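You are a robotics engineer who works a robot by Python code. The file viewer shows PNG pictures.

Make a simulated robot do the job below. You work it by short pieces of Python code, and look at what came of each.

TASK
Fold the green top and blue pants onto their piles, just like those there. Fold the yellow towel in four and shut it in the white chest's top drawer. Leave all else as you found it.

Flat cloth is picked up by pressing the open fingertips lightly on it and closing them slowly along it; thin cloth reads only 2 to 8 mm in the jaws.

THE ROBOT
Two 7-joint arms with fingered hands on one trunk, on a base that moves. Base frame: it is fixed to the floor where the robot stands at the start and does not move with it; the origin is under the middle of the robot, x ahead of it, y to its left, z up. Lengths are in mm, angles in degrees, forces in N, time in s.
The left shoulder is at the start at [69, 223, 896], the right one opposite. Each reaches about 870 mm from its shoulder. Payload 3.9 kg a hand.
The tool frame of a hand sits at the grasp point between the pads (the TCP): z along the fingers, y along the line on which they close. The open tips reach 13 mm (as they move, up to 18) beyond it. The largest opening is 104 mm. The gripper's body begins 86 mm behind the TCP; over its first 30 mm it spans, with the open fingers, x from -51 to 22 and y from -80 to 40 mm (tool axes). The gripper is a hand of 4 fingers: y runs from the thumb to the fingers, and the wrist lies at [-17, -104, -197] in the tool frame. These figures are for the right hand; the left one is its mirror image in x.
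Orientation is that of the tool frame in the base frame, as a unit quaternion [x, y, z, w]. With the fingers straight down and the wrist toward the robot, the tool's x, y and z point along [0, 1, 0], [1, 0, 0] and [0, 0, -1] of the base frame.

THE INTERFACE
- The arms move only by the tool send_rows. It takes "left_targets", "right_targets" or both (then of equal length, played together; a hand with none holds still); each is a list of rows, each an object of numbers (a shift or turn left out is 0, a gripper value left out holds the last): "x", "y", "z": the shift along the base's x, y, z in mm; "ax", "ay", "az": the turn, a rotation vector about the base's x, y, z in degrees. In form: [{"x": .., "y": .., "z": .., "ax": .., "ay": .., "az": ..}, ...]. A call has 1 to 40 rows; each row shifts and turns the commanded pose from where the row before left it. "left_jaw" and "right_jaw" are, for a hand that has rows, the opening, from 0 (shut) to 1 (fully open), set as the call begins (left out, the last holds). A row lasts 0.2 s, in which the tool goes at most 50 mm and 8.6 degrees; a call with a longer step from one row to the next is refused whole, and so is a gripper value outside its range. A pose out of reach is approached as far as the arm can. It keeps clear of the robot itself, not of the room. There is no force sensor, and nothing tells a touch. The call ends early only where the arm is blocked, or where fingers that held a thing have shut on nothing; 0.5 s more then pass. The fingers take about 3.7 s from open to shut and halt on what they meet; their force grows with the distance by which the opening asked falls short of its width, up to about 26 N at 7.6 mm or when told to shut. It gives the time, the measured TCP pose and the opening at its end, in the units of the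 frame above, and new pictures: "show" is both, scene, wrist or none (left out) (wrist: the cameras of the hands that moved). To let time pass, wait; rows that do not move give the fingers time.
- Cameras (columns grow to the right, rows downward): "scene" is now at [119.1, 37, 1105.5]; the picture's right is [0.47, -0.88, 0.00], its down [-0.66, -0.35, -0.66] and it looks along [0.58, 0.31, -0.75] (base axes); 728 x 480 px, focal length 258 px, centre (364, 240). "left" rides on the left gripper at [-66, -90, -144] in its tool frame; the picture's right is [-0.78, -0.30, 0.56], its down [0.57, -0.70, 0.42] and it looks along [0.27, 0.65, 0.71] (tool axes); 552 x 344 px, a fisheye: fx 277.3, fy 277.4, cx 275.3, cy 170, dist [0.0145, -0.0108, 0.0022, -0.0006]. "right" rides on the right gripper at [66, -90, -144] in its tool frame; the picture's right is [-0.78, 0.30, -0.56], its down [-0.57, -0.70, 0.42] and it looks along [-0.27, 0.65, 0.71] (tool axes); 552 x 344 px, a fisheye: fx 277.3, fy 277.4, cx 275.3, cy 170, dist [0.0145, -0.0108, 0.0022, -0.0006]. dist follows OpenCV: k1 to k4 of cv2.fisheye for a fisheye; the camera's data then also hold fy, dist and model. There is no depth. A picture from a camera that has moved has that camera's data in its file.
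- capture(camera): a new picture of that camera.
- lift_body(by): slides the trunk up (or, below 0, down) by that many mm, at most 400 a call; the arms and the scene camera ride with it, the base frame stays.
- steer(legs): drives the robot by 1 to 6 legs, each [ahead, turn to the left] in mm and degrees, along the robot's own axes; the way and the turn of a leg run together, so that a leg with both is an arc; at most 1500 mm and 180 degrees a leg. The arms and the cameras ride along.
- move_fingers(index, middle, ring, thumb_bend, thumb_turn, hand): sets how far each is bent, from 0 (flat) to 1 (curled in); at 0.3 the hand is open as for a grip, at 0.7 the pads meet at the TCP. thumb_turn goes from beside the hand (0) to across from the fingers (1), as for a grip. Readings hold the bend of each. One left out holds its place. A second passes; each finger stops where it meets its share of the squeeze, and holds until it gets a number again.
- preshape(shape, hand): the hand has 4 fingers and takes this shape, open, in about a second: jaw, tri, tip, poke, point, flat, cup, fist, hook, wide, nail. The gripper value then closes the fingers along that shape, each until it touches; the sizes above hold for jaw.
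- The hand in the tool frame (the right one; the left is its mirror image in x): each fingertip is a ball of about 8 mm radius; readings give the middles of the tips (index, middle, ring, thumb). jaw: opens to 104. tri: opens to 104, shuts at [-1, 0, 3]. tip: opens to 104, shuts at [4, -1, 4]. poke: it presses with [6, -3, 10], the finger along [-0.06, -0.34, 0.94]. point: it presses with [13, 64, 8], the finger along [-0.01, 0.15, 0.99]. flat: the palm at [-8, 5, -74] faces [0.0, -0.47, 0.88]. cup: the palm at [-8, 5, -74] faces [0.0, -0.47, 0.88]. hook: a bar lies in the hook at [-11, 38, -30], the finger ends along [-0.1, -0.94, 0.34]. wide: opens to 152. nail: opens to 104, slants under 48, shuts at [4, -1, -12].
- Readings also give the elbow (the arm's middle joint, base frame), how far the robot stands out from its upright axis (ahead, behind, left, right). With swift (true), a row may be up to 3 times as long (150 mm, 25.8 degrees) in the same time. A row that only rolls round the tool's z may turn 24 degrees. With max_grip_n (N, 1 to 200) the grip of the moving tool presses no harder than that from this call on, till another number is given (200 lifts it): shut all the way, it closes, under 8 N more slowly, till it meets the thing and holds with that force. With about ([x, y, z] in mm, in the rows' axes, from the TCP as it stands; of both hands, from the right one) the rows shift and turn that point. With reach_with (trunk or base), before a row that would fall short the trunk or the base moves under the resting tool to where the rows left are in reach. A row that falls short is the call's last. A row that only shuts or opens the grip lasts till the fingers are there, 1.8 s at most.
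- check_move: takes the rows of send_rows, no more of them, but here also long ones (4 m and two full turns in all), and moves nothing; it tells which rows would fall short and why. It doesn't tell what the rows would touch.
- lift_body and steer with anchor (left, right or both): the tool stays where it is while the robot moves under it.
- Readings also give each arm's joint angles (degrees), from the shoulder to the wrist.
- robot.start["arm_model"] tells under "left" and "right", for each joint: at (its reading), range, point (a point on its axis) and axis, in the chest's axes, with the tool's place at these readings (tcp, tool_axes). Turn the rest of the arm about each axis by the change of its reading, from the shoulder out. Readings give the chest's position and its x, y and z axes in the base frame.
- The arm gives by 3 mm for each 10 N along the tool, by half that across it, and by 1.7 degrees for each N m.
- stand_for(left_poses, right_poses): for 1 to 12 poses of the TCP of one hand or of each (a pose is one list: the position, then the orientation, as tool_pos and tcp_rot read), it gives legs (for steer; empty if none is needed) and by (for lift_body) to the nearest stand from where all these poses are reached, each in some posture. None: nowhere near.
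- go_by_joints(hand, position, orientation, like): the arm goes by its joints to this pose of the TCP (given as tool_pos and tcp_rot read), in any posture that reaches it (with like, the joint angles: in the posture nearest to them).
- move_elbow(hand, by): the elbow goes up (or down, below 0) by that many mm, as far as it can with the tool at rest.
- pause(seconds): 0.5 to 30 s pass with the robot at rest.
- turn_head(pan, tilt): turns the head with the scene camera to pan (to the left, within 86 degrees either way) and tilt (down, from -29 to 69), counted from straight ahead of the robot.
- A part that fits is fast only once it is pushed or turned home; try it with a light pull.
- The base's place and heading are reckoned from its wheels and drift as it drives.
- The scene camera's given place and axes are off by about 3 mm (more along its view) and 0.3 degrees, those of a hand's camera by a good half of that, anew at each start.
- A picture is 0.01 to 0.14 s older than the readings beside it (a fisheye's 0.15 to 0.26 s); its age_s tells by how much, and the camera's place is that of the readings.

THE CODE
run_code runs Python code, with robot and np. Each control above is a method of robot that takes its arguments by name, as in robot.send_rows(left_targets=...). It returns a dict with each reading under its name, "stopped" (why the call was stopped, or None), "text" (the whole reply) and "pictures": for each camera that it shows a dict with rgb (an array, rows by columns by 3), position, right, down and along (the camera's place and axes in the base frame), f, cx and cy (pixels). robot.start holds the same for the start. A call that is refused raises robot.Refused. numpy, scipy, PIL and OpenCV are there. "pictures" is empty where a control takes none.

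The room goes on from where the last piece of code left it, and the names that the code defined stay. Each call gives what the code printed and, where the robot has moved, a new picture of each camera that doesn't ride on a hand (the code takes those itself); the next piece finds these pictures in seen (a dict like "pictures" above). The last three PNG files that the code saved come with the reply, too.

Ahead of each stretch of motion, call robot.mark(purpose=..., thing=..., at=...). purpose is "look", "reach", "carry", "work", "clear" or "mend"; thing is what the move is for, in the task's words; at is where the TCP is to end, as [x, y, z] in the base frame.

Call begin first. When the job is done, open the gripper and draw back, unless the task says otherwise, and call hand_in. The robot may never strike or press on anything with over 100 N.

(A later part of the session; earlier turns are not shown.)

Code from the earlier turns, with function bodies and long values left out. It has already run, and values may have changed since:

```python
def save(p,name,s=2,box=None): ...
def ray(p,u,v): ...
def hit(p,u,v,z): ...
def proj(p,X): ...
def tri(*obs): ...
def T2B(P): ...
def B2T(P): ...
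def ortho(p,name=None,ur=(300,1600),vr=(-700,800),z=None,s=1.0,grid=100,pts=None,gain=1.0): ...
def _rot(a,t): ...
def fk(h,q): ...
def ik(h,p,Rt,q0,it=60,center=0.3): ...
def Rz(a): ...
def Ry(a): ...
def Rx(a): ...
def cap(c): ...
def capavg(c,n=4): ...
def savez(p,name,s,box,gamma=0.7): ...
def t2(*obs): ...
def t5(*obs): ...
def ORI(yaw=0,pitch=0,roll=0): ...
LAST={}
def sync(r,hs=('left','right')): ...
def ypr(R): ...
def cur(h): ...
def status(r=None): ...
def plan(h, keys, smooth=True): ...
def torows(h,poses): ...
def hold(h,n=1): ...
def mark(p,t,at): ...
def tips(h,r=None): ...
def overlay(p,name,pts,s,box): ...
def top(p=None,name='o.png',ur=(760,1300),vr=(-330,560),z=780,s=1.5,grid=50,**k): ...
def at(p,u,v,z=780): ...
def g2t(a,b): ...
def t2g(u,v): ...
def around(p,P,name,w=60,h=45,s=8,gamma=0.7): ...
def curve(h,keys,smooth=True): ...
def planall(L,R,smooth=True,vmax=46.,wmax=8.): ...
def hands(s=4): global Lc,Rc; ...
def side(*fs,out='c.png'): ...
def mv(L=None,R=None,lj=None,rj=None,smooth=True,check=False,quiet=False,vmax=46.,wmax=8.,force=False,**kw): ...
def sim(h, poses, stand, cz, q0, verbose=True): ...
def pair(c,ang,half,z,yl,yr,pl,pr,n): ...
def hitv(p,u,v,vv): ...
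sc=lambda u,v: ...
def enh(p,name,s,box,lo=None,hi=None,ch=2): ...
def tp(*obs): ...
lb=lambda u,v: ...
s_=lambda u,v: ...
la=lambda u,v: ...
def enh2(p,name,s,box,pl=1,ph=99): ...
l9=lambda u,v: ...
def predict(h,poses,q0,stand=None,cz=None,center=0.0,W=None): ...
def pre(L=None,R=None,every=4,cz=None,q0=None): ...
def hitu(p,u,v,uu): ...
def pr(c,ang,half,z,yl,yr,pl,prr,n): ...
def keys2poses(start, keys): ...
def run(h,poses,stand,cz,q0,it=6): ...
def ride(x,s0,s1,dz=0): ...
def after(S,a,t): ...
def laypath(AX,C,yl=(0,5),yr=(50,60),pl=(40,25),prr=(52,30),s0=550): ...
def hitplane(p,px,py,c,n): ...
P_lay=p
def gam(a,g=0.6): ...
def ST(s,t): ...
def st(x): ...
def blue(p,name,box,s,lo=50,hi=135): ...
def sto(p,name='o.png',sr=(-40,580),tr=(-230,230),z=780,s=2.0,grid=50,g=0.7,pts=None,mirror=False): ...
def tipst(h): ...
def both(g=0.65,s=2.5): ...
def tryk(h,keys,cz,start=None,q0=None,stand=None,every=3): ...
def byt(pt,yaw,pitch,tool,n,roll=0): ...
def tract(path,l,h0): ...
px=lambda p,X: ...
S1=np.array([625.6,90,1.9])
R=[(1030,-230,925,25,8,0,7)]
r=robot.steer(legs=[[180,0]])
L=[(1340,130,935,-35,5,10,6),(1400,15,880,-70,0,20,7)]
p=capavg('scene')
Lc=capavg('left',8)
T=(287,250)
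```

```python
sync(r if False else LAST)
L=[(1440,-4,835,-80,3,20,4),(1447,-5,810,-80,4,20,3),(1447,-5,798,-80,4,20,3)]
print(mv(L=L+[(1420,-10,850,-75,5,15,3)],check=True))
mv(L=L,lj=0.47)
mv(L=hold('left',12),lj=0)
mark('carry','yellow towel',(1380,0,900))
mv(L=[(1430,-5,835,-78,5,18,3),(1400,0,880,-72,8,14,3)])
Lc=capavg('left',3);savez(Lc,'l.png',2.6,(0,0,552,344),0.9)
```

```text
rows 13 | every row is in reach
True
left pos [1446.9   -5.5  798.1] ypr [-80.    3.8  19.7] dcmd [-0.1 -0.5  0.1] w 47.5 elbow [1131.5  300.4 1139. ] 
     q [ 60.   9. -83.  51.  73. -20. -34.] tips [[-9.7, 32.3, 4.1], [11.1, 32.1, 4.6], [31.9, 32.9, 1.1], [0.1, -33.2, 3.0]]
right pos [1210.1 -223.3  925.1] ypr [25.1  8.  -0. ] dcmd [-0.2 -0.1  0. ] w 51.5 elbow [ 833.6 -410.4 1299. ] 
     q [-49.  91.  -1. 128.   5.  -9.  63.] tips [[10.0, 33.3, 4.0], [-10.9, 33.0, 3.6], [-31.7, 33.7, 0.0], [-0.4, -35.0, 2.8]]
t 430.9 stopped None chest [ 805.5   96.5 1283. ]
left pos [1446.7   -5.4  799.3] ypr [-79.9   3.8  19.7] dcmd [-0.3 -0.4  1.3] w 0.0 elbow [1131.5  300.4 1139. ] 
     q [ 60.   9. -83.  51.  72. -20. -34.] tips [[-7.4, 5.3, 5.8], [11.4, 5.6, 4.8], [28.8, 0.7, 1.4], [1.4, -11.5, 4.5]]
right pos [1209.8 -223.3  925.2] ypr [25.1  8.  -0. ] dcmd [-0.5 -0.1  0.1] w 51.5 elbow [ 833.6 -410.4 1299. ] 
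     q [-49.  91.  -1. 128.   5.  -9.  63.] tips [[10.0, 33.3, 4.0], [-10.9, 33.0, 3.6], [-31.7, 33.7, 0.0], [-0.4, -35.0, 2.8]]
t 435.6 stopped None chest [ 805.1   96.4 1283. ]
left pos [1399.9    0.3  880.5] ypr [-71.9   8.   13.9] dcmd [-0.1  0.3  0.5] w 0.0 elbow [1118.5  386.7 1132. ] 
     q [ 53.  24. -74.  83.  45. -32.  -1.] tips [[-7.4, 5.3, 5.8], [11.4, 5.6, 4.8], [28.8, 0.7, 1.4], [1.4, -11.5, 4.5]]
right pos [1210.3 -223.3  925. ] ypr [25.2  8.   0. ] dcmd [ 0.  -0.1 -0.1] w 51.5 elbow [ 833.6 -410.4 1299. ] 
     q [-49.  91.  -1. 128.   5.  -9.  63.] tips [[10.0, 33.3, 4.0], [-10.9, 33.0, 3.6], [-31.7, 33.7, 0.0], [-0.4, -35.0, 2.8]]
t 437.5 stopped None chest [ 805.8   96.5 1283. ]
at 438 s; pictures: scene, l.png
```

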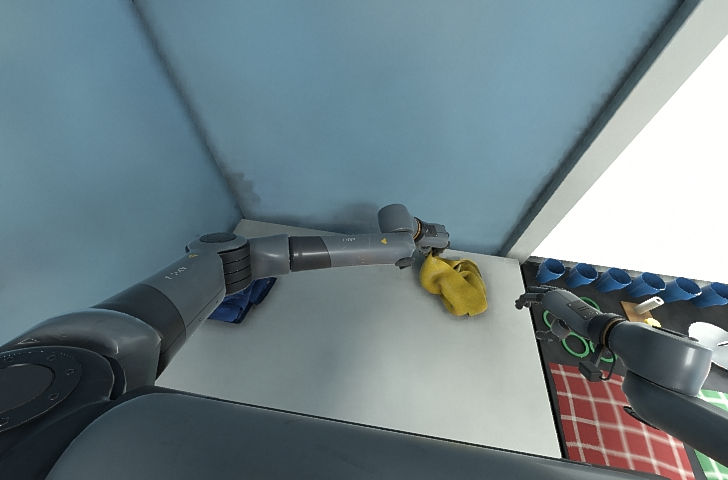

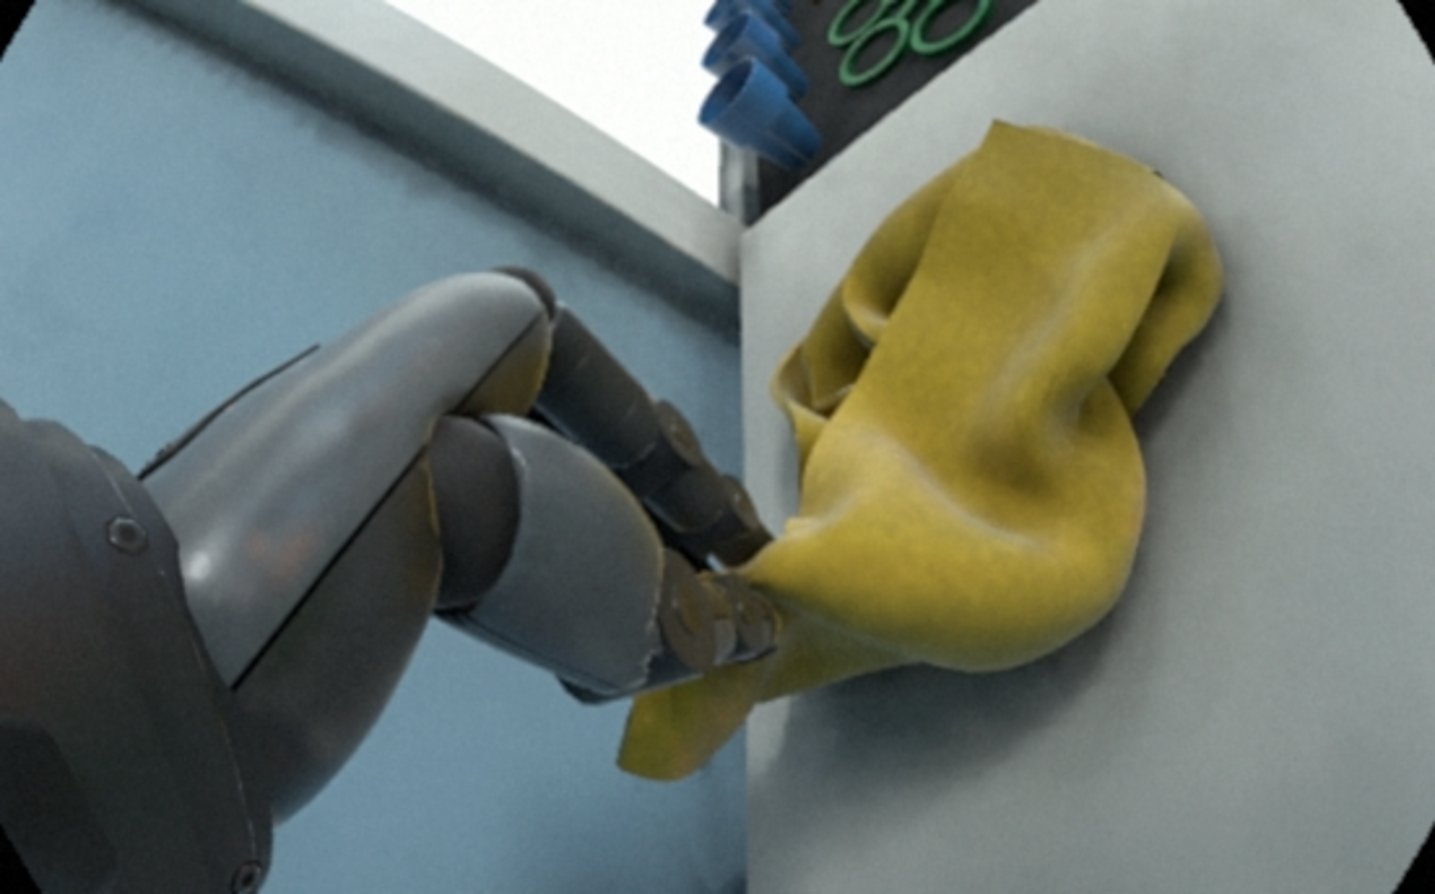

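```python
L=[(1370,-20,1000,-60,20,6,5),(1345,0,1180,-48,38,0,6),(1335,50,1330,-38,52,0,7)]
pre(L=L,every=4)
mark('carry','yellow towel',L[-1][:3])
mv(L=L,vmax=38)
p=cap('scene');savez(p,'s.png',3.2,(240,20,600,340),0.9)
Rc=cap('right');Lc=cap('left');both(0.85)
```

```text
left 0 [1393.3   -6.8  901.8] q [ 51.  25. -72.  87.  42. -34.   4.] e 0 elbow [1115.  392. 1129.]
left 4 [1370.  -20. 1000.] q [ 46.  29. -62. 103.  32. -41.  19.] e 0 elbow [1096.  415. 1116.]
left 8 [1351.2   -9.2 1122.8] q [ 41.  32. -51. 118.  25. -46.  31.] e 0 elbow [1080.  435. 1108.]
left 12 [1340.8   10.8 1228.5] q [ 41.  31. -43. 127.  17. -52.  38.] e 0 elbow [1080.  433. 1108.]
left 16 [1335.3   41.  1312.4] q [ 43.  30. -37. 132.  13. -58.  42.] e 0 elbow [1090.  431. 1119.]
left 17 [1335.   50. 1330.] q [ 44.  31. -35. 133.  13. -59.  42.] e 0 elbow [1093.  432. 1123.]
left pos [1334.6   50.1 1330.6] ypr [-38.4  51.8   0.5] dcmd [-0.4  0.1  0.6] w 0.0 elbow [1094.   434.8 1126.1] 
     q [ 44.  31. -35. 133.  13. -59.  43.] tips [[-7.4, 5.3, 5.8], [11.4, 6.9, 5.0], [29.1, 1.9, 0.7], [3.4, -9.6, 2.5]]
right pos [1210.2 -223.3  925. ] ypr [25.1  8.  -0. ] dcmd [-0.1 -0.1 -0.1] w 51.5 elbow [ 833.6 -410.4 1299. ] 
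     q [-49.  91.  -2. 128.   4.  -9.  63.] tips [[10.0, 33.3, 4.0], [-10.9, 33.0, 3.6], [-31.7, 33.7, 0.0], [-0.4, -35.0, 2.8]]
t 441.7 stopped None chest [ 805.8   96.5 1283.9]
at 443 s; pictures: scene, s.png, h.png
```

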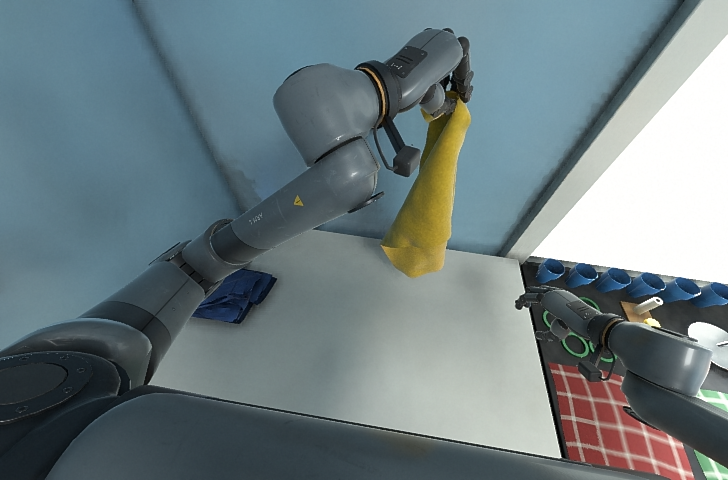

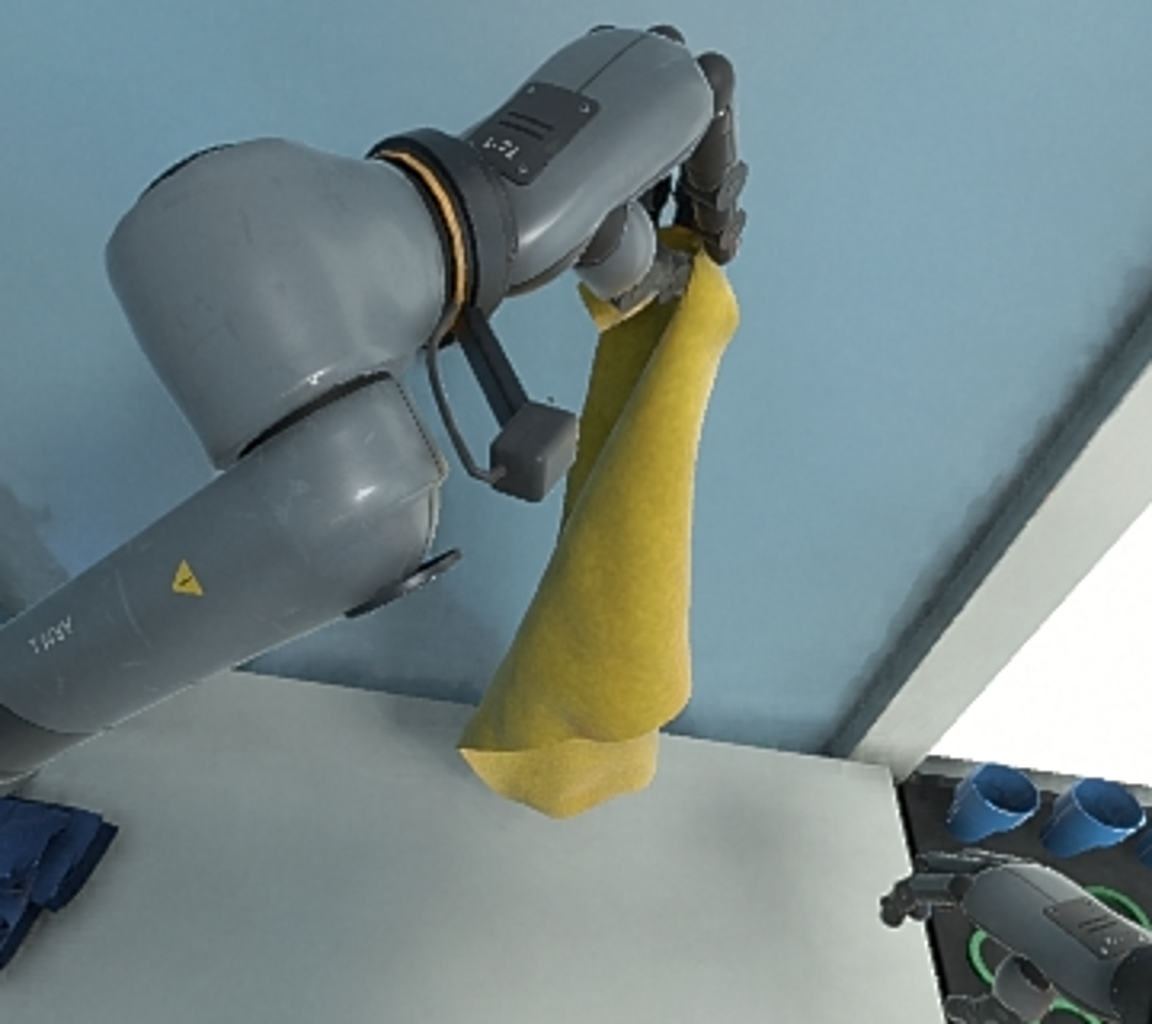

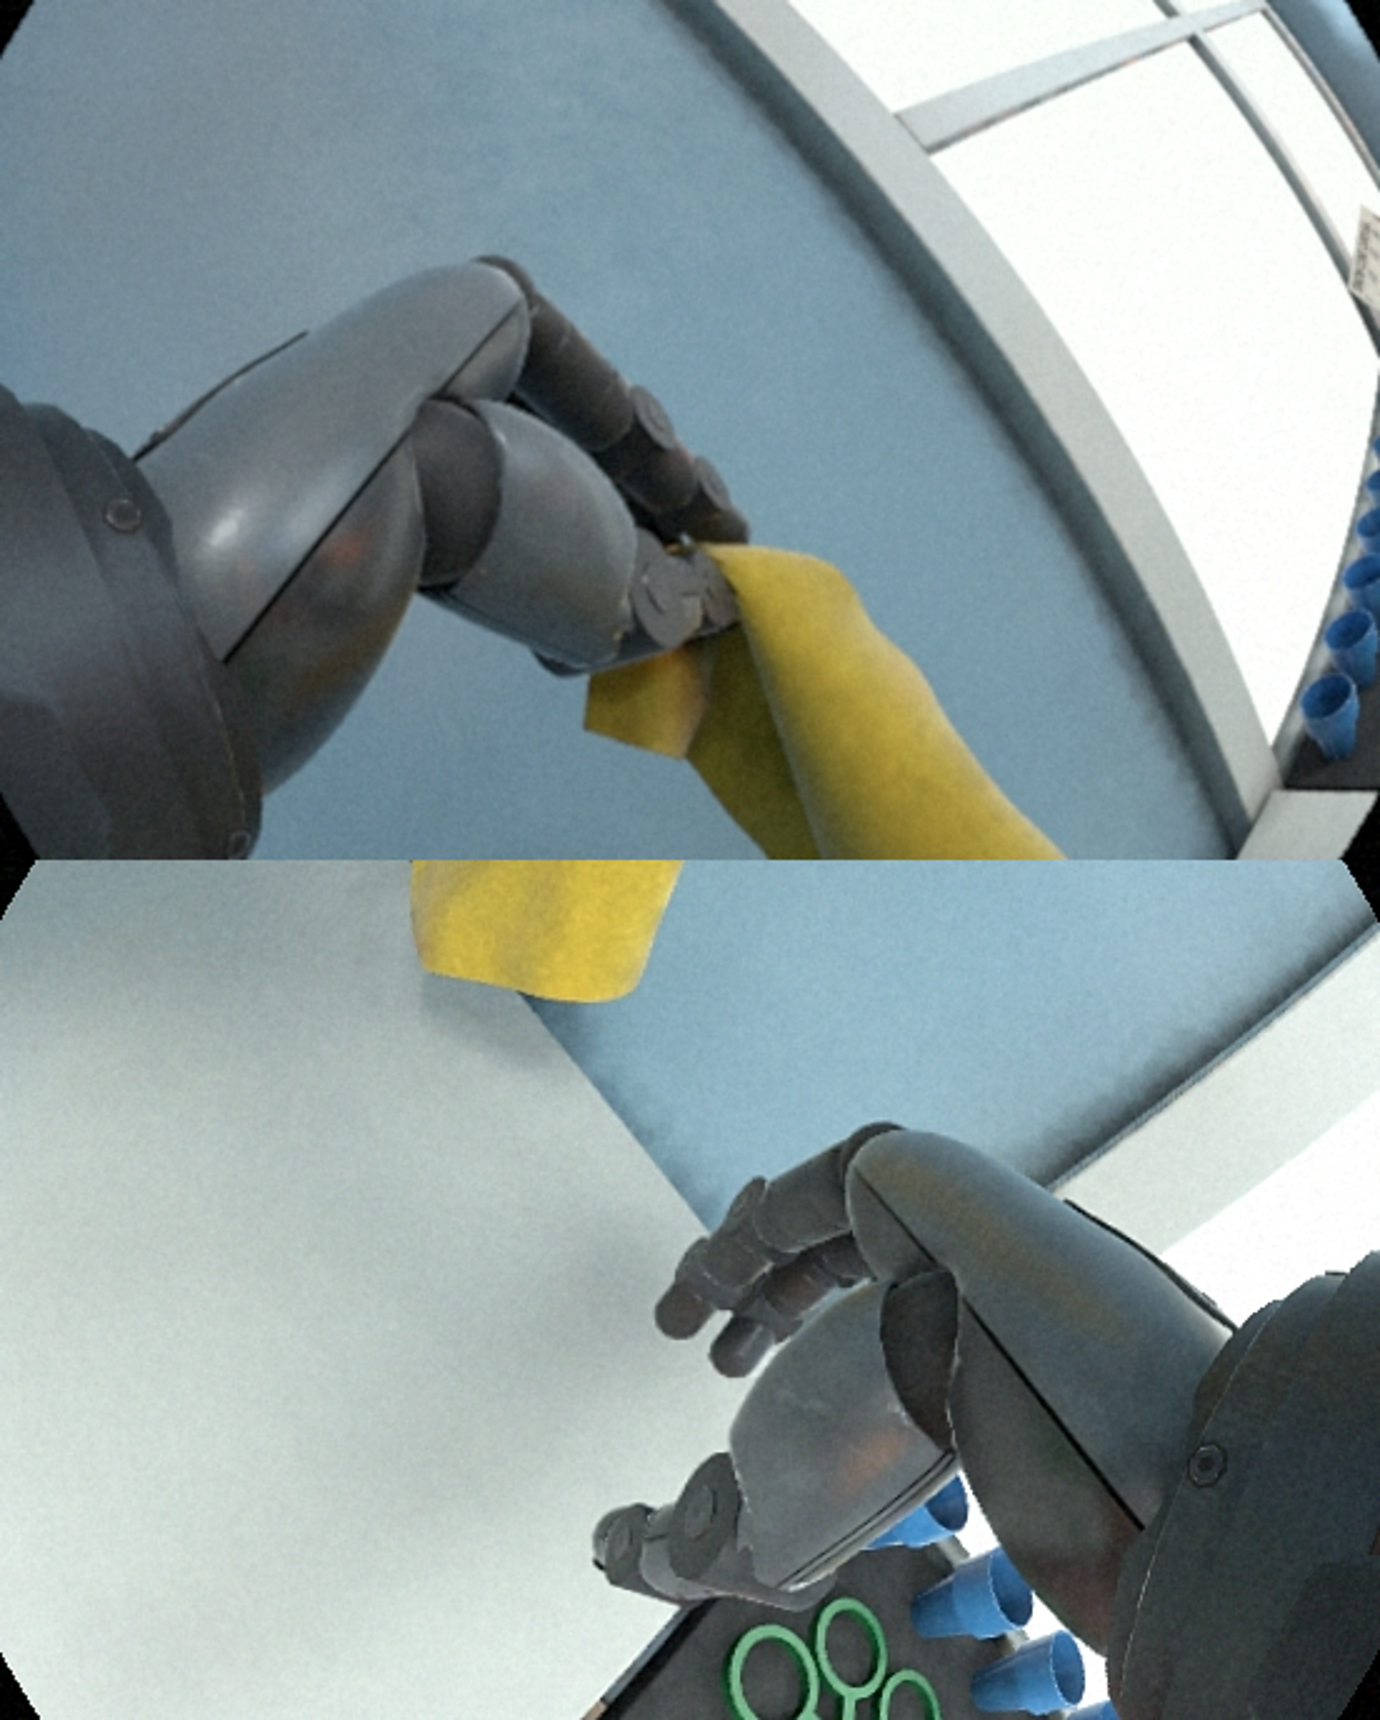

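```python
p=capavg('scene',3);savez(p,'s.png',6,(355,85,495,295),0.9)
Rc=capavg('right',2);savez(Rc,'r.png',6,(130,0,310,90),1.0)
print(B2T(Rc['position']),B2T(p['position']))
```

```text
[1082.7 -209.7 1054.9] [ 929.5  111.3 1489.3]
at 448 s; pictures: s.png, r.png
```

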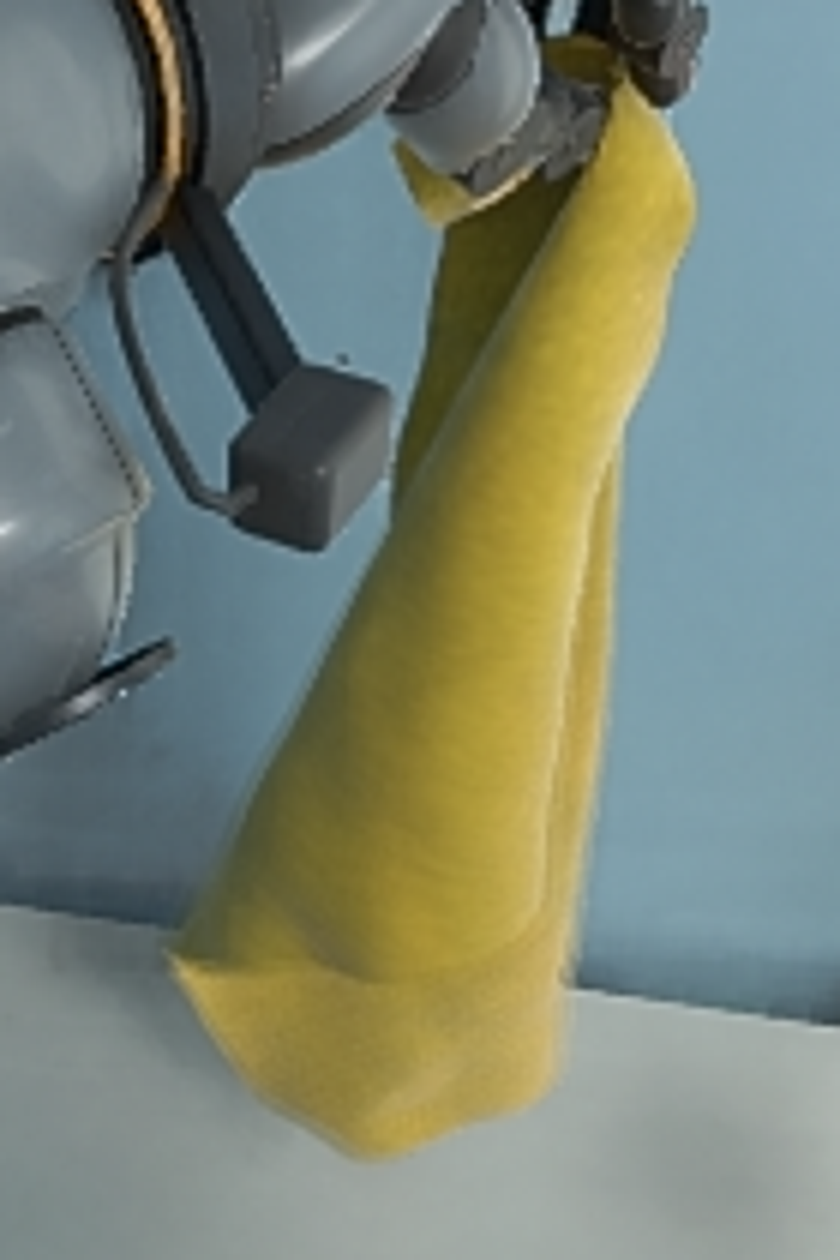

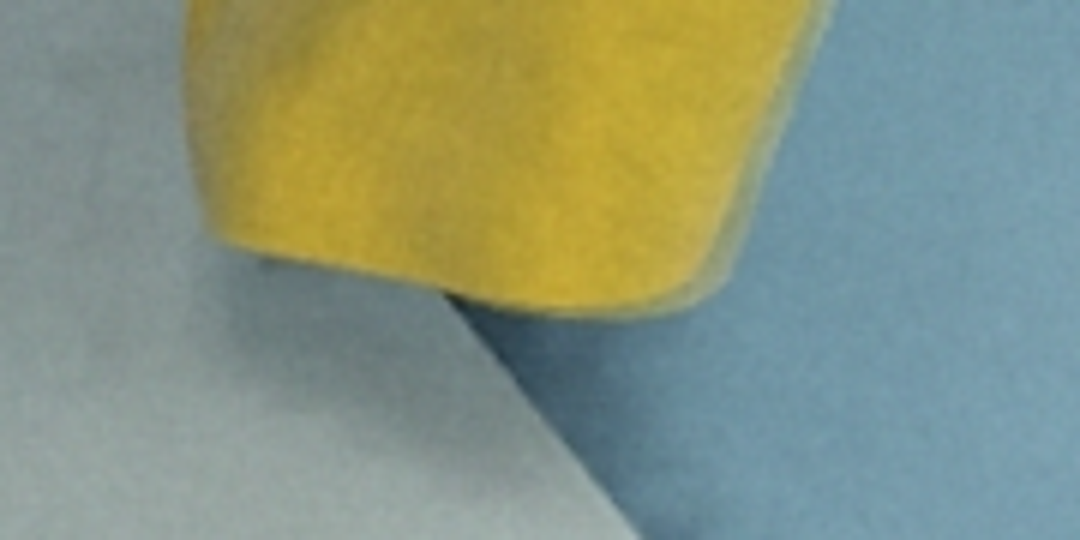

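```python
def fakecam(h,x):
    R_=ORI(*x[3:6]);P_=T2B(np.array(x[:3],float));s=1 if h=='right' else -1
    c=dict(Rc if h=='right' else Lc)
    c['position']=P_+R_@np.array([66*s,-90,-144.]);c['right']=R_@np.array([-0.78,0.30*s,-0.56*s]);c['down']=R_@np.array([-0.57*s,-0.70,0.42]);c['along']=R_@np.array([-0.27*s,0.65,0.71]);return c
pts=T2B(np.array([(1335,50,1330),(1335,50,1100),(1335,50,850),(1335,130,950),(1335,-30,950)],float))
for x in [(1210,-223,925,25,8,0),(1230,-190,1000,45,30,0),(1260,-190,1000,60,35,0),(1300,-190,1000,70,40,0),(1300,-190,1020,65,45,0),(1330,-200,1020,75,45,0)]:
    c=fakecam('right',x);print(x,B2T(c['position']),np.round(proj(c,pts)).tolist())
print(tp((p,355+370/6,85+1160/6),(Rc,130+225/6,240/6)),tp((p,355+555/6,85+1090/6),(Rc,130+680/6,300/6)),tp((p,355+370/6,85+1160/6),(Rc,130+680/6,300/6)))
```

```text
(1210, -223, 925, 25, 8, 0) [1083.2 -209.3 1055.1] [[398.0, -213.0], [276.0, -116.0], [169.0, 40.0], [175.0, -46.0], [239.0, 16.0]]
(1230, -190, 1000, 45, 30, 0) [1077.3 -249.4 1079.7] [[364.0, -73.0], [262.0, 33.0], [165.0, 164.0], [179.0, 88.0], [223.0, 150.0]]
(1260, -190, 1000, 60, 35, 0) [1124.7 -292.4 1066.3] [[369.0, -41.0], [275.0, 62.0], [177.0, 191.0], [199.0, 120.0], [229.0, 174.0]]
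(1300, -190, 1000, 70, 40, 0) [1182.7 -319.2 1052.5] [[360.0, -27.0], [269.0, 76.0], [170.0, 208.0], [198.0, 139.0], [217.0, 185.0]]
(1300, -190, 1020, 65, 45, 0) [1170.3 -312.1 1058.2] [[331.0, -16.0], [240.0, 89.0], [144.0, 225.0], [168.0, 153.0], [191.0, 202.0]]
(1330, -200, 1020, 75, 45, 0) [1223.4 -342.7 1058.2] [[334.0, -9.0], [245.0, 94.0], [151.0, 225.0], [180.0, 159.0], [190.0, 199.0]]
(array([1304.3,   28.8,  867.3]), array([3.6, 3.6])) (array([1333.1,  -49.7,  914.8]), array([12.4, 12.4])) (array([1337.8,   -4.9,  882.8]), array([52.8, 52.8]))
at 448 s; pictures: none, as the robot has not moved
```

```python
R=[(1250,-190,1000,52,36,0,9)]
pre(R=R,every=4)
mark('reach','yellow towel',R[-1][:3])
mv(R=R,rj=0.7)
p=cap('scene');savez(p,'s.png',6,(355,85,495,295),0.9)
Rc=cap('right');savez(Rc,'r.png',4,(80,0,400,260),1.0)
```

```text
right 0 [1214.7 -219.5  933.4] q [-50.  89.  -0. 127.   3.  -5.  62.] e 0 elbow [ 827. -410. 1294.]
right 4 [1232.3 -204.8  966.7] q [-47.  84.   0. 121.  -0.  14.  56.] e 0 elbow [ 816. -408. 1274.]
right 8 [1250. -190. 1000.] q [-36.  83.  -6. 113.   1.  34.  53.] e 0 elbow [ 834. -410. 1253.]
right 8 [1250. -190. 1000.] q [-36.  83.  -6. 113.   1.  34.  53.] e 0 elbow [ 834. -410. 1253.]
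left pos [1334.5   50.1 1330.3] ypr [-38.4  51.8   0.5] dcmd [-0.5  0.1  0.3] w 0.0 elbow [1094.   434.8 1126.1] 
     q [ 44.  31. -35. 133.  13. -58.  43.] tips [[-7.4, 5.3, 5.8], [11.4, 6.9, 5.0], [29.1, 1.9, 0.7], [3.4, -9.6, 2.5]]
right pos [1250.  -190.2 1000.4] ypr [52.1 35.9 -0.1] dcmd [-0.  -0.2  0.4] w 71.8 elbow [ 835.8 -410.8 1259.2] 
     q [-36.  84.  -6. 114.   3.  34.  51.] tips [[11.3, 44.2, 4.5], [-11.6, 43.3, 4.7], [-33.5, 43.6, 0.5], [-0.1, -45.4, 3.4]]
t 451.0 stopped None chest [ 805.6   96.6 1283.9]
at 452 s; pictures: scene, s.png, r.png
```

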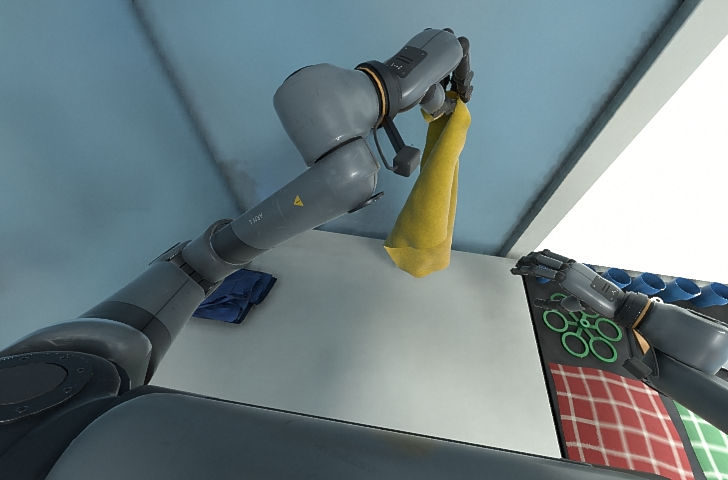

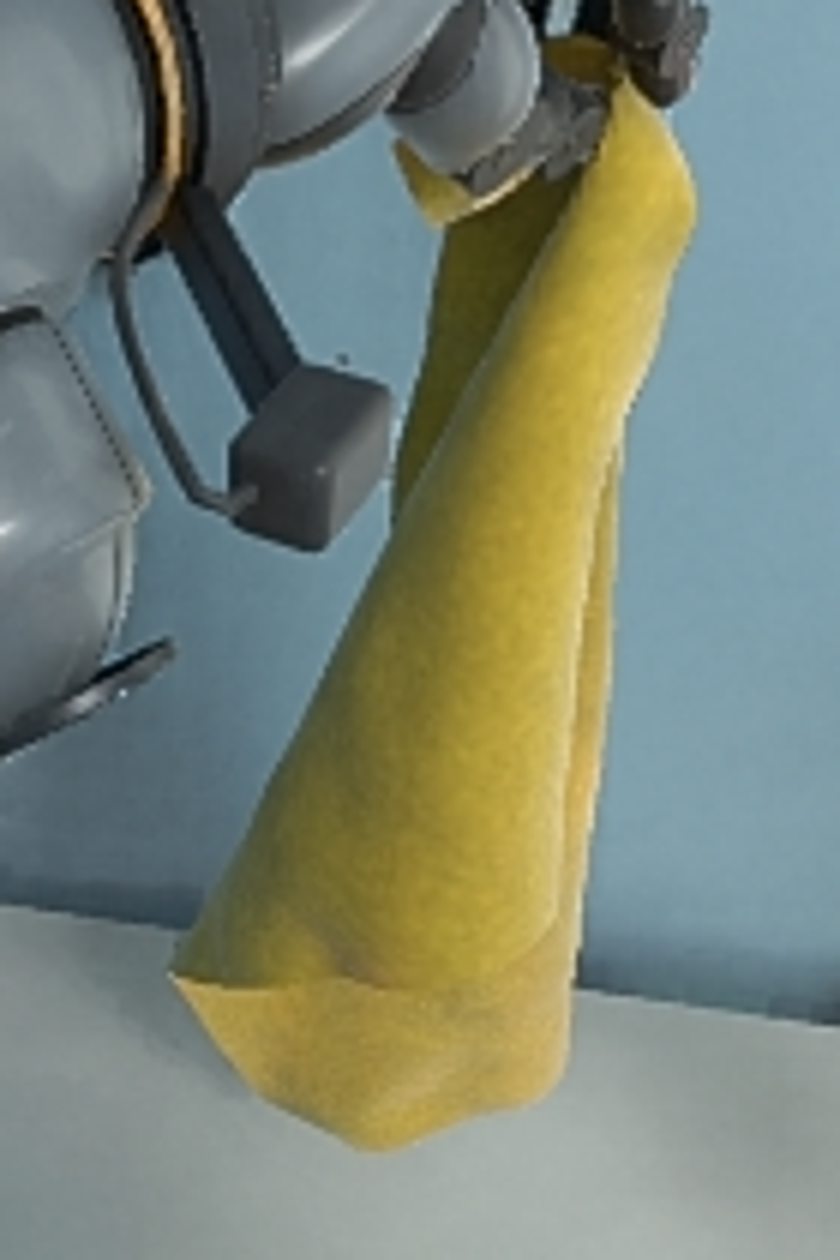

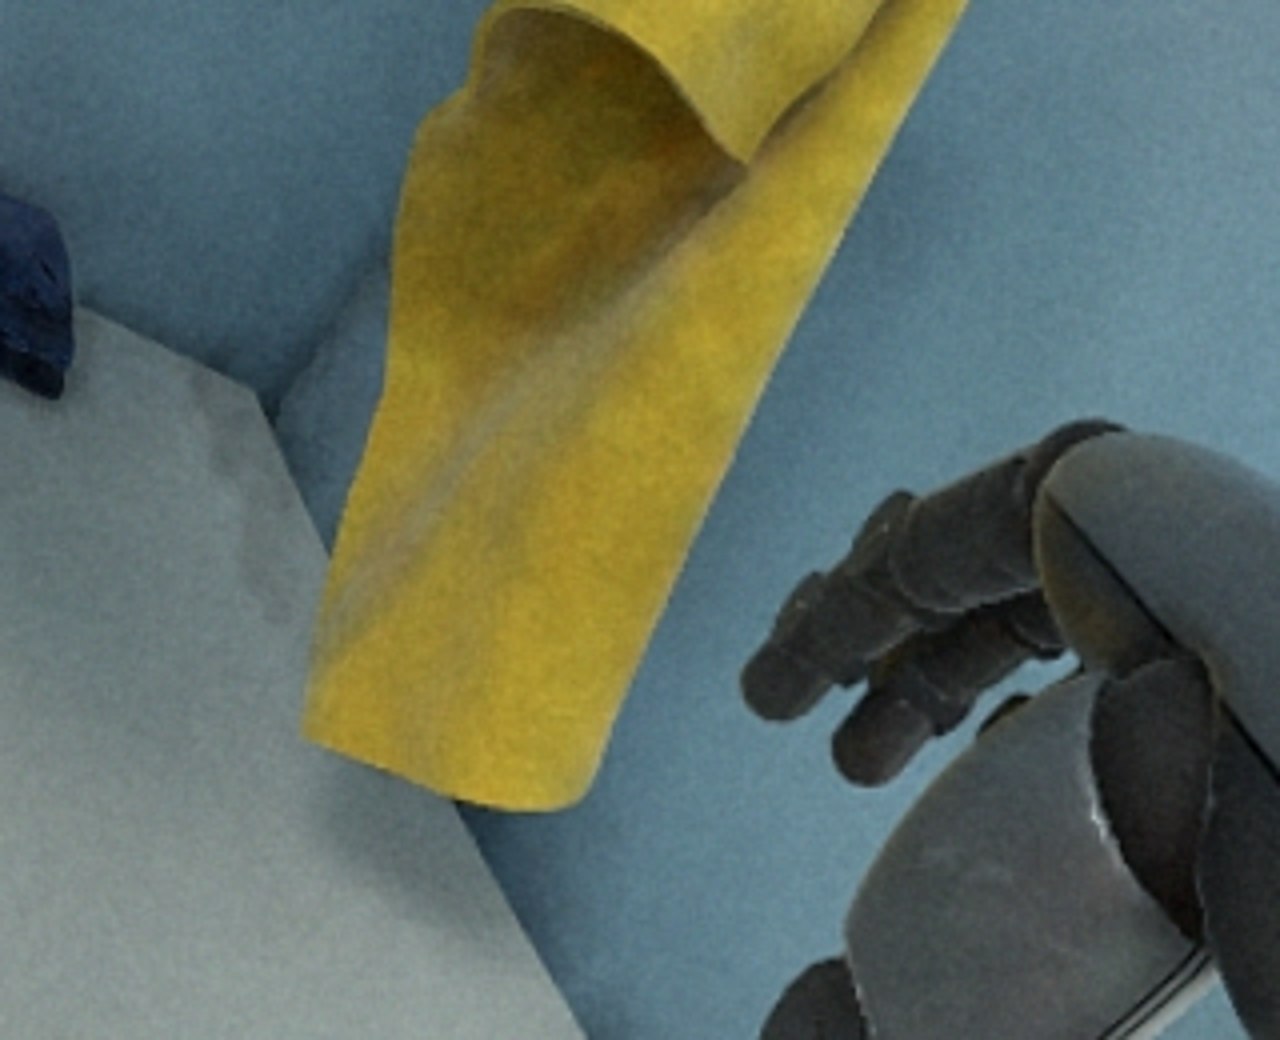

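```python
p=cap('scene');Rc=cap('right')
savez(p,'s.png',8,(370,150,480,290),0.9);savez(Rc,'r.png',6,(150,0,340,210),1.0)
print('B',tp((p,447.5,240),(Rc,266,41)),'C',tp((p,417,276.5),(Rc,156,184.5)),'left pt',tp((p,383.5,247.5),(Rc,186,30)),'right low',tp((p,449,266),(Rc,226,200)))
o=B2T(Rc['position']);d=B2T(hit(Rc,266,41,1100))-o if False else None
rr=ray(Rc,266,41)
for t in (330,350,370,390,410,430):
    X=np.array(Rc['position'])+t*rr;print(t,B2T(X),np.round(proj(p,X[None])[0],1))
```

```text
B (array([1274.9,   -5.1, 1098.9]), array([16.7, 16.7])) C (array([1307.8,   29.3,  864.7]), array([0.1, 0.1])) left pt (array([1250.5,  124.5, 1063.2]), array([5.6, 5.6])) right low (array([1338.3,  -53.3,  918.1]), array([15.7, 15.7]))
330 [1289.4   -7.  1110.5] [455.6 224.2]
350 [1300.9    9.2 1113.3] [447.4 217.8]
370 [1312.4   25.3 1116.2] [439.4 211.7]
390 [1323.8   41.5 1119. ] [431.6 205.7]
410 [1335.3   57.6 1121.8] [424.  199.9]
430 [1346.8   73.7 1124.6] [416.6 194.1]
at 452 s; pictures: s.png, r.png
```

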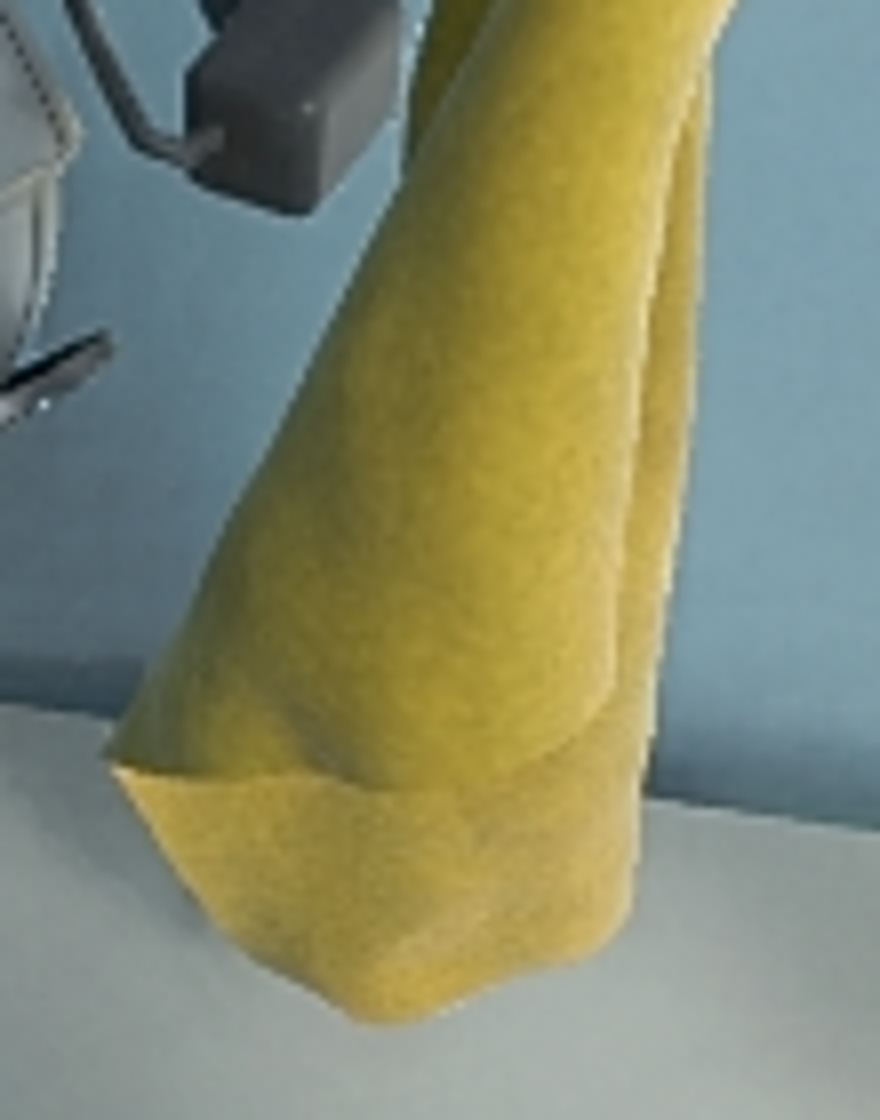

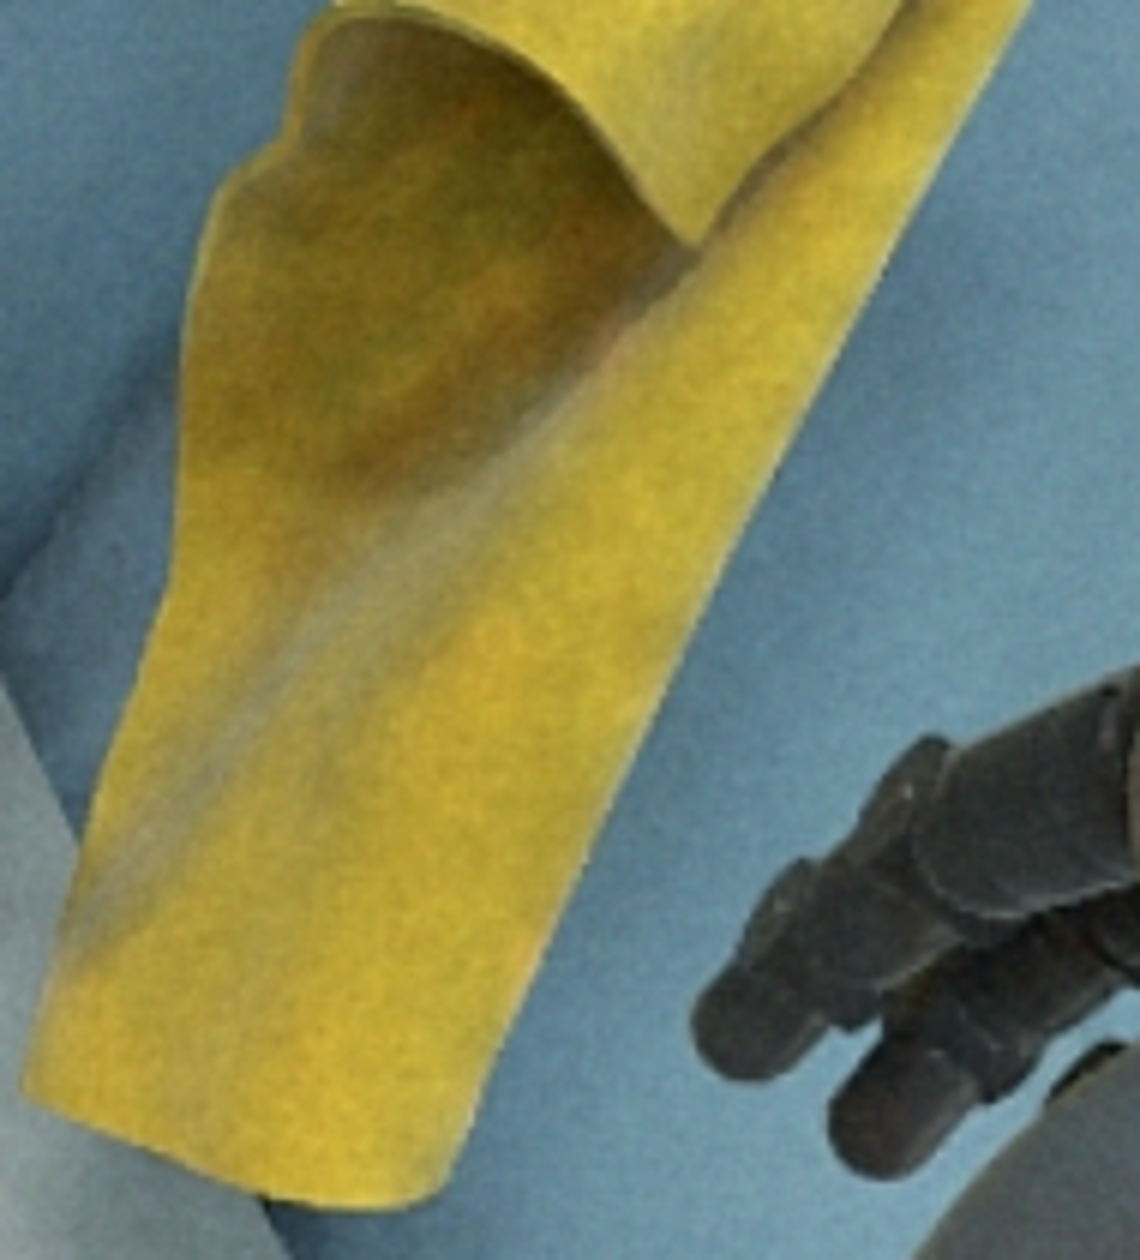

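```python
def densify(P,n=40):
    P=np.array(P,float);return np.vstack([np.linspace(P[i],P[i+1],n,endpoint=False) for i in range(len(P)-1)]+[P[-1:]])
def curve3(pa,A,pb,B):
    Bd=densify(B);rb=np.array([ray(pb,*b) for b in Bd]);ob=np.array(pb['position']);oa=np.array(pa['position'])
    for a in A:
        ra=ray(pa,*a);nrm=np.cross(ra,ob-oa);nrm/=np.linalg.norm(nrm);e=rb@nrm
        idx=np.where(np.sign(e[1:])!=np.sign(e[:-1]))[0]
        print(np.round(a,1),[tp((pa,*a),(pb,*Bd[i]))[0].round().tolist() for i in idx])
S_=lambda x,y:(370+x/8-.44,150+y/8-.44);R_=lambda x,y:(150+x/6-.42,y/6-.42)
hemR=[R_(*q) for q in [(700,247),(620,150),(540,72),(440,15),(340,15),(300,70),(290,135),(220,195),(190,310),(172,580),(100,780),(25,1090),(250,1195),(400,1208),(445,1170)]]
hemS=[S_(*q) for q in [(612,690),(570,740),(520,765),(460,788),(400,792),(310,773),(230,780),(160,772),(112,765),(160,840),(230,940),(300,985),(370,1023),(430,1015),(520,968),(590,955),(630,905)]]
curve3(p,hemS,Rc,hemR)
print('right edge of the flap')
edS=[S_(*q) for q in [(612,690),(618,600),(632,450),(650,300),(680,130),(710,50)]]
for a in edS:print([np.round(proj(Rc,(np.array(p['position'])+t*ray(p,*a))[None])[0]).tolist()+[B2T(np.array(p['position'])+t*ray(p,*a)).round().tolist()] for t in (470,500,530)])
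```

```text
[446.1 235.8] [[1250.0, 14.0, 1118.0]]
[440.8 242.1] [[1235.0, 23.0, 1116.0]]
[434.6 245.2] [[1229.0, 33.0, 1113.0], [1395.0, -10.0, 903.0]]
[427.1 248.1] [[1224.0, 46.0, 1107.0], [1401.0, 7.0, 877.0]]
[419.6 248.6] [[1228.0, 58.0, 1097.0], [1407.0, 26.0, 862.0]]
[408.3 246.2] [[1243.0, 78.0, 1080.0], [1428.0, 58.0, 839.0]]
[398.3 247.1] [[1247.0, 96.0, 1067.0], [1437.0, 88.0, 815.0]]
[389.6 246.1] [[1261.0, 114.0, 1048.0], [1449.0, 116.0, 798.0]]
[383.6 245.2] [[1288.0, 129.0, 1012.0], [1458.0, 137.0, 786.0]]
[389.6 254.6] [[1315.0, 112.0, 941.0], [1408.0, 112.0, 807.0]]
[398.3 267.1] [[1324.0, 83.0, 873.0], [1349.0, 82.0, 833.0]]
[407.1 272.7] [[1315.0, 57.0, 866.0], [1323.0, 56.0, 851.0]]
[415.8 277.4] []
[423.3 276.4] [[1283.0, 19.0, 911.0], [1303.0, 14.0, 877.0]]
[434.6 270.6] [[1252.0, 8.0, 994.0], [1320.0, -13.0, 889.0]]
[443.3 268.9] [[1212.0, 7.0, 1066.0], [1322.0, -34.0, 899.0]]
[448.3 262.7] [[1207.0, 5.0, 1094.0], [1337.0, -45.0, 910.0]]
right edge of the flap
[[239.0, -13.0, [1231.0, 20.0, 1140.0]], [240.0, 12.0, [1250.0, 14.0, 1118.0]], [241.0, 38.0, [1269.0, 8.0, 1096.0]]]
[[254.0, -13.0, [1245.0, 21.0, 1153.0]], [255.0, 11.0, [1266.0, 16.0, 1132.0]], [257.0, 36.0, [1286.0, 10.0, 1110.0]]]
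[[277.0, -14.0, [1268.0, 23.0, 1176.0]], [279.0, 9.0, [1290.0, 18.0, 1156.0]], [281.0, 32.0, [1312.0, 12.0, 1135.0]]]
[[297.0, -16.0, [1289.0, 25.0, 1199.0]], [300.0, 6.0, [1312.0, 20.0, 1181.0]], [302.0, 28.0, [1335.0, 14.0, 1162.0]]]
[[317.0, -19.0, [1310.0, 26.0, 1227.0]], [321.0, 2.0, [1334.0, 20.0, 1210.0]], [324.0, 22.0, [1359.0, 15.0, 1193.0]]]
[[328.0, -21.0, [1319.0, 23.0, 1241.0]], [331.0, -0.0, [1343.0, 17.0, 1225.0]], [335.0, 19.0, [1368.0, 12.0, 1209.0]]]
at 452 s; pictures: none, as the robot has not moved
```

```python
G=np.array([1272,17,1142.])
for yaw,roll in [(-65,140),(-75,135)]:
    R_=ORI(yaw,0,roll);zt=B2T(R_[:,2]*1000)/1000
    print(np.round(zt,2),'x',np.round(B2T(R_[:,0]*1000)/1000,2),'wrist',B2T(T2B(G)+R_@[-17,-104,-197]),'cam',B2T(T2B(G)+R_@[66,-90,-144]))
    Rk=[(1215,-150,1000,10,35,45,8),(1190,-70,1010,-35,15,100,8),tuple(G-110*zt)+(yaw,0,roll,8),tuple(G)+(yaw,0,roll,6)]
    pre(R=Rk,every=4);mv(R=Rk,check=True)
```

```text
[0.6 0.3 0.8] x [-0.7 -0.3  0.6] wrist [1125.1   63.2  980.2] cam [1104.3   38.1 1074.1]
right 0 [1245.2 -187.2 1000. ] q [-38.  84.  -6. 115.   5.  33.  53.] e 0 elbow [ 832. -410. 1260.]
right 4 [1227.5 -169.6 1000. ] q [-41.  80.  -6. 119.  11.  31.  62.] e 0 elbow [ 813. -405. 1248.]
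right 8 [1212.3 -144.7 1000.1] q [-41.  70. -10. 121.  17.  32.  65.] e 0 elbow [ 784. -389. 1209.]
right 12 [1196.7 -105.  1003.8] q [-41.  56. -18. 124.  24.  32.  68.] e 0 elbow [ 746. -349. 1154.]
right 16 [1190.1  -66.2 1011.1] q [-40.  36. -28. 122.  30.  41.  66.] e 0 elbow [ 717. -271. 1091.]
right 20 [1195.9  -36.7 1029.4] q [-33.  16. -38. 112.  34.  61.  63.] e 0 elbow [ 738. -181. 1036.]
right 24 [1208.7  -11.8 1059.4] q [-26.   5. -41. 106.  35.  72.  60.] e 0 elbow [ 774. -128. 1013.]
right 28 [1245.2    8.5 1109.4] q [-22.   1. -41. 110.  37.  64.  53.] e 0 elbow [ 795. -111. 1006.]
right 30 [1272.   17. 1142.] q [-18.  -1. -40. 113.  40.  59.  49.] e 0 elbow [ 814.  -98. 1002.]
rows 31 | every row is in reach
[0.7 0.2 0.7] x [-0.7 -0.2  0.7] wrist [1122.1   84.5  990.7] cam [1105.3   65.5 1086.8]
right 0 [1245.2 -187.2 1000. ] q [-38.  84.  -6. 115.   5.  33.  53.] e 0 elbow [ 832. -410. 1260.]
right 4 [1227.4 -169.5 1000. ] q [-41.  80.  -6. 119.  11.  31.  62.] e 0 elbow [ 813. -405. 1248.]
right 8 [1212.1 -144.5 1000.1] q [-41.  70. -10. 121.  17.  32.  66.] e 0 elbow [ 784. -389. 1209.]
right 12 [1196.6 -105.4 1003.8] q [-40.  57. -19. 124.  24.  34.  69.] e 0 elbow [ 751. -353. 1156.]
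right 16 [1190.   -65.2 1011.3] q [-40.  35. -28. 123.  31.  40.  65.] e 0 elbow [ 715. -268. 1090.]
right 20 [1192.   -29.6 1032.3] q [-36.  11. -39. 114.  34.  60.  56.] e 0 elbow [ 722. -155. 1040.]
right 24 [1197.2   -2.3 1065.8] q [-30.  -0. -43. 107.  34.  74.  49.] e 0 elbow [ 756.  -97. 1022.]
right 28 [1238.6   13.  1112.8] q [-25.  -4. -43. 111.  37.  67.  42.] e 0 elbow [ 783.  -84. 1013.]
right 30 [1272.   17. 1142.] q [-20.  -6. -41. 112.  40.  62.  38.] e 0 elbow [ 809.  -73. 1007.]
rows 31 | every row is in reach
at 452 s; pictures: scene
```

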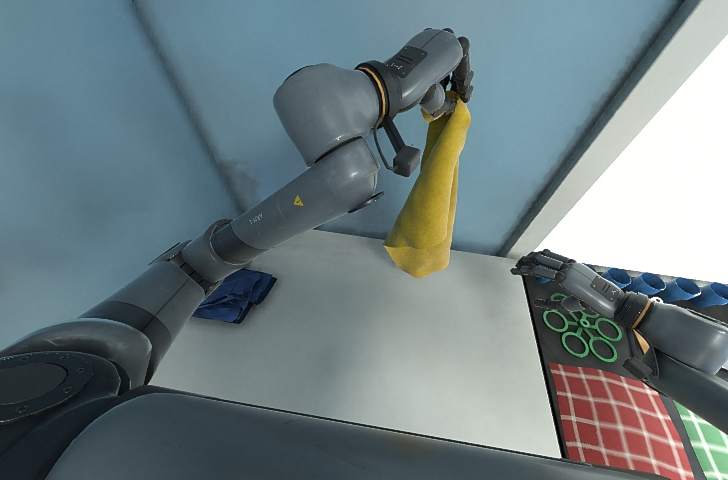

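```python
yaw,roll=-65,140
R_=ORI(yaw,0,roll);zt=B2T(R_[:,2]*1000)/1000
Rk=[(1215,-150,1000,10,35,45,7),(1190,-70,1010,-35,15,100,7),tuple(G-95*zt)+(yaw,0,roll,9)]
mark('reach','yellow towel',G)
mv(R=Rk,rj=0.48)
Rc0=Rc
p=cap('scene');savez(p,'s.png',5,(340,120,520,320),0.9)
Rc=capavg('right',2);savez(Rc,'r.png',2.6,(0,0,552,344),0.8)
```

```text
left pos [1334.5   49.8 1330.3] ypr [-38.4  51.8   0.5] dcmd [-0.5 -0.2  0.3] w 0.0 elbow [1094.   434.8 1126.1] 
     q [ 44.  31. -35. 133.  13. -59.  43.] tips [[-7.4, 5.3, 5.8], [11.4, 6.9, 5.0], [29.1, 1.9, 0.7], [3.4, -9.6, 2.5]]
right pos [1216.1   -8.8 1069.4] ypr [-64.8   0.2 140.2] dcmd [-0.5  0.   0.2] w 48.8 elbow [ 793.1 -155.  1008.3] 
     q [-21.  10. -44. 108.  42.  74.  55.] tips [[9.5, 31.4, 4.2], [-11.3, 33.0, 4.2], [-31.5, 33.8, 0.3], [-0.6, -32.6, 3.7]]
t 457.5 stopped None chest [ 805.5   96.5 1283.5]
at 458 s; pictures: scene, s.png, r.png
```

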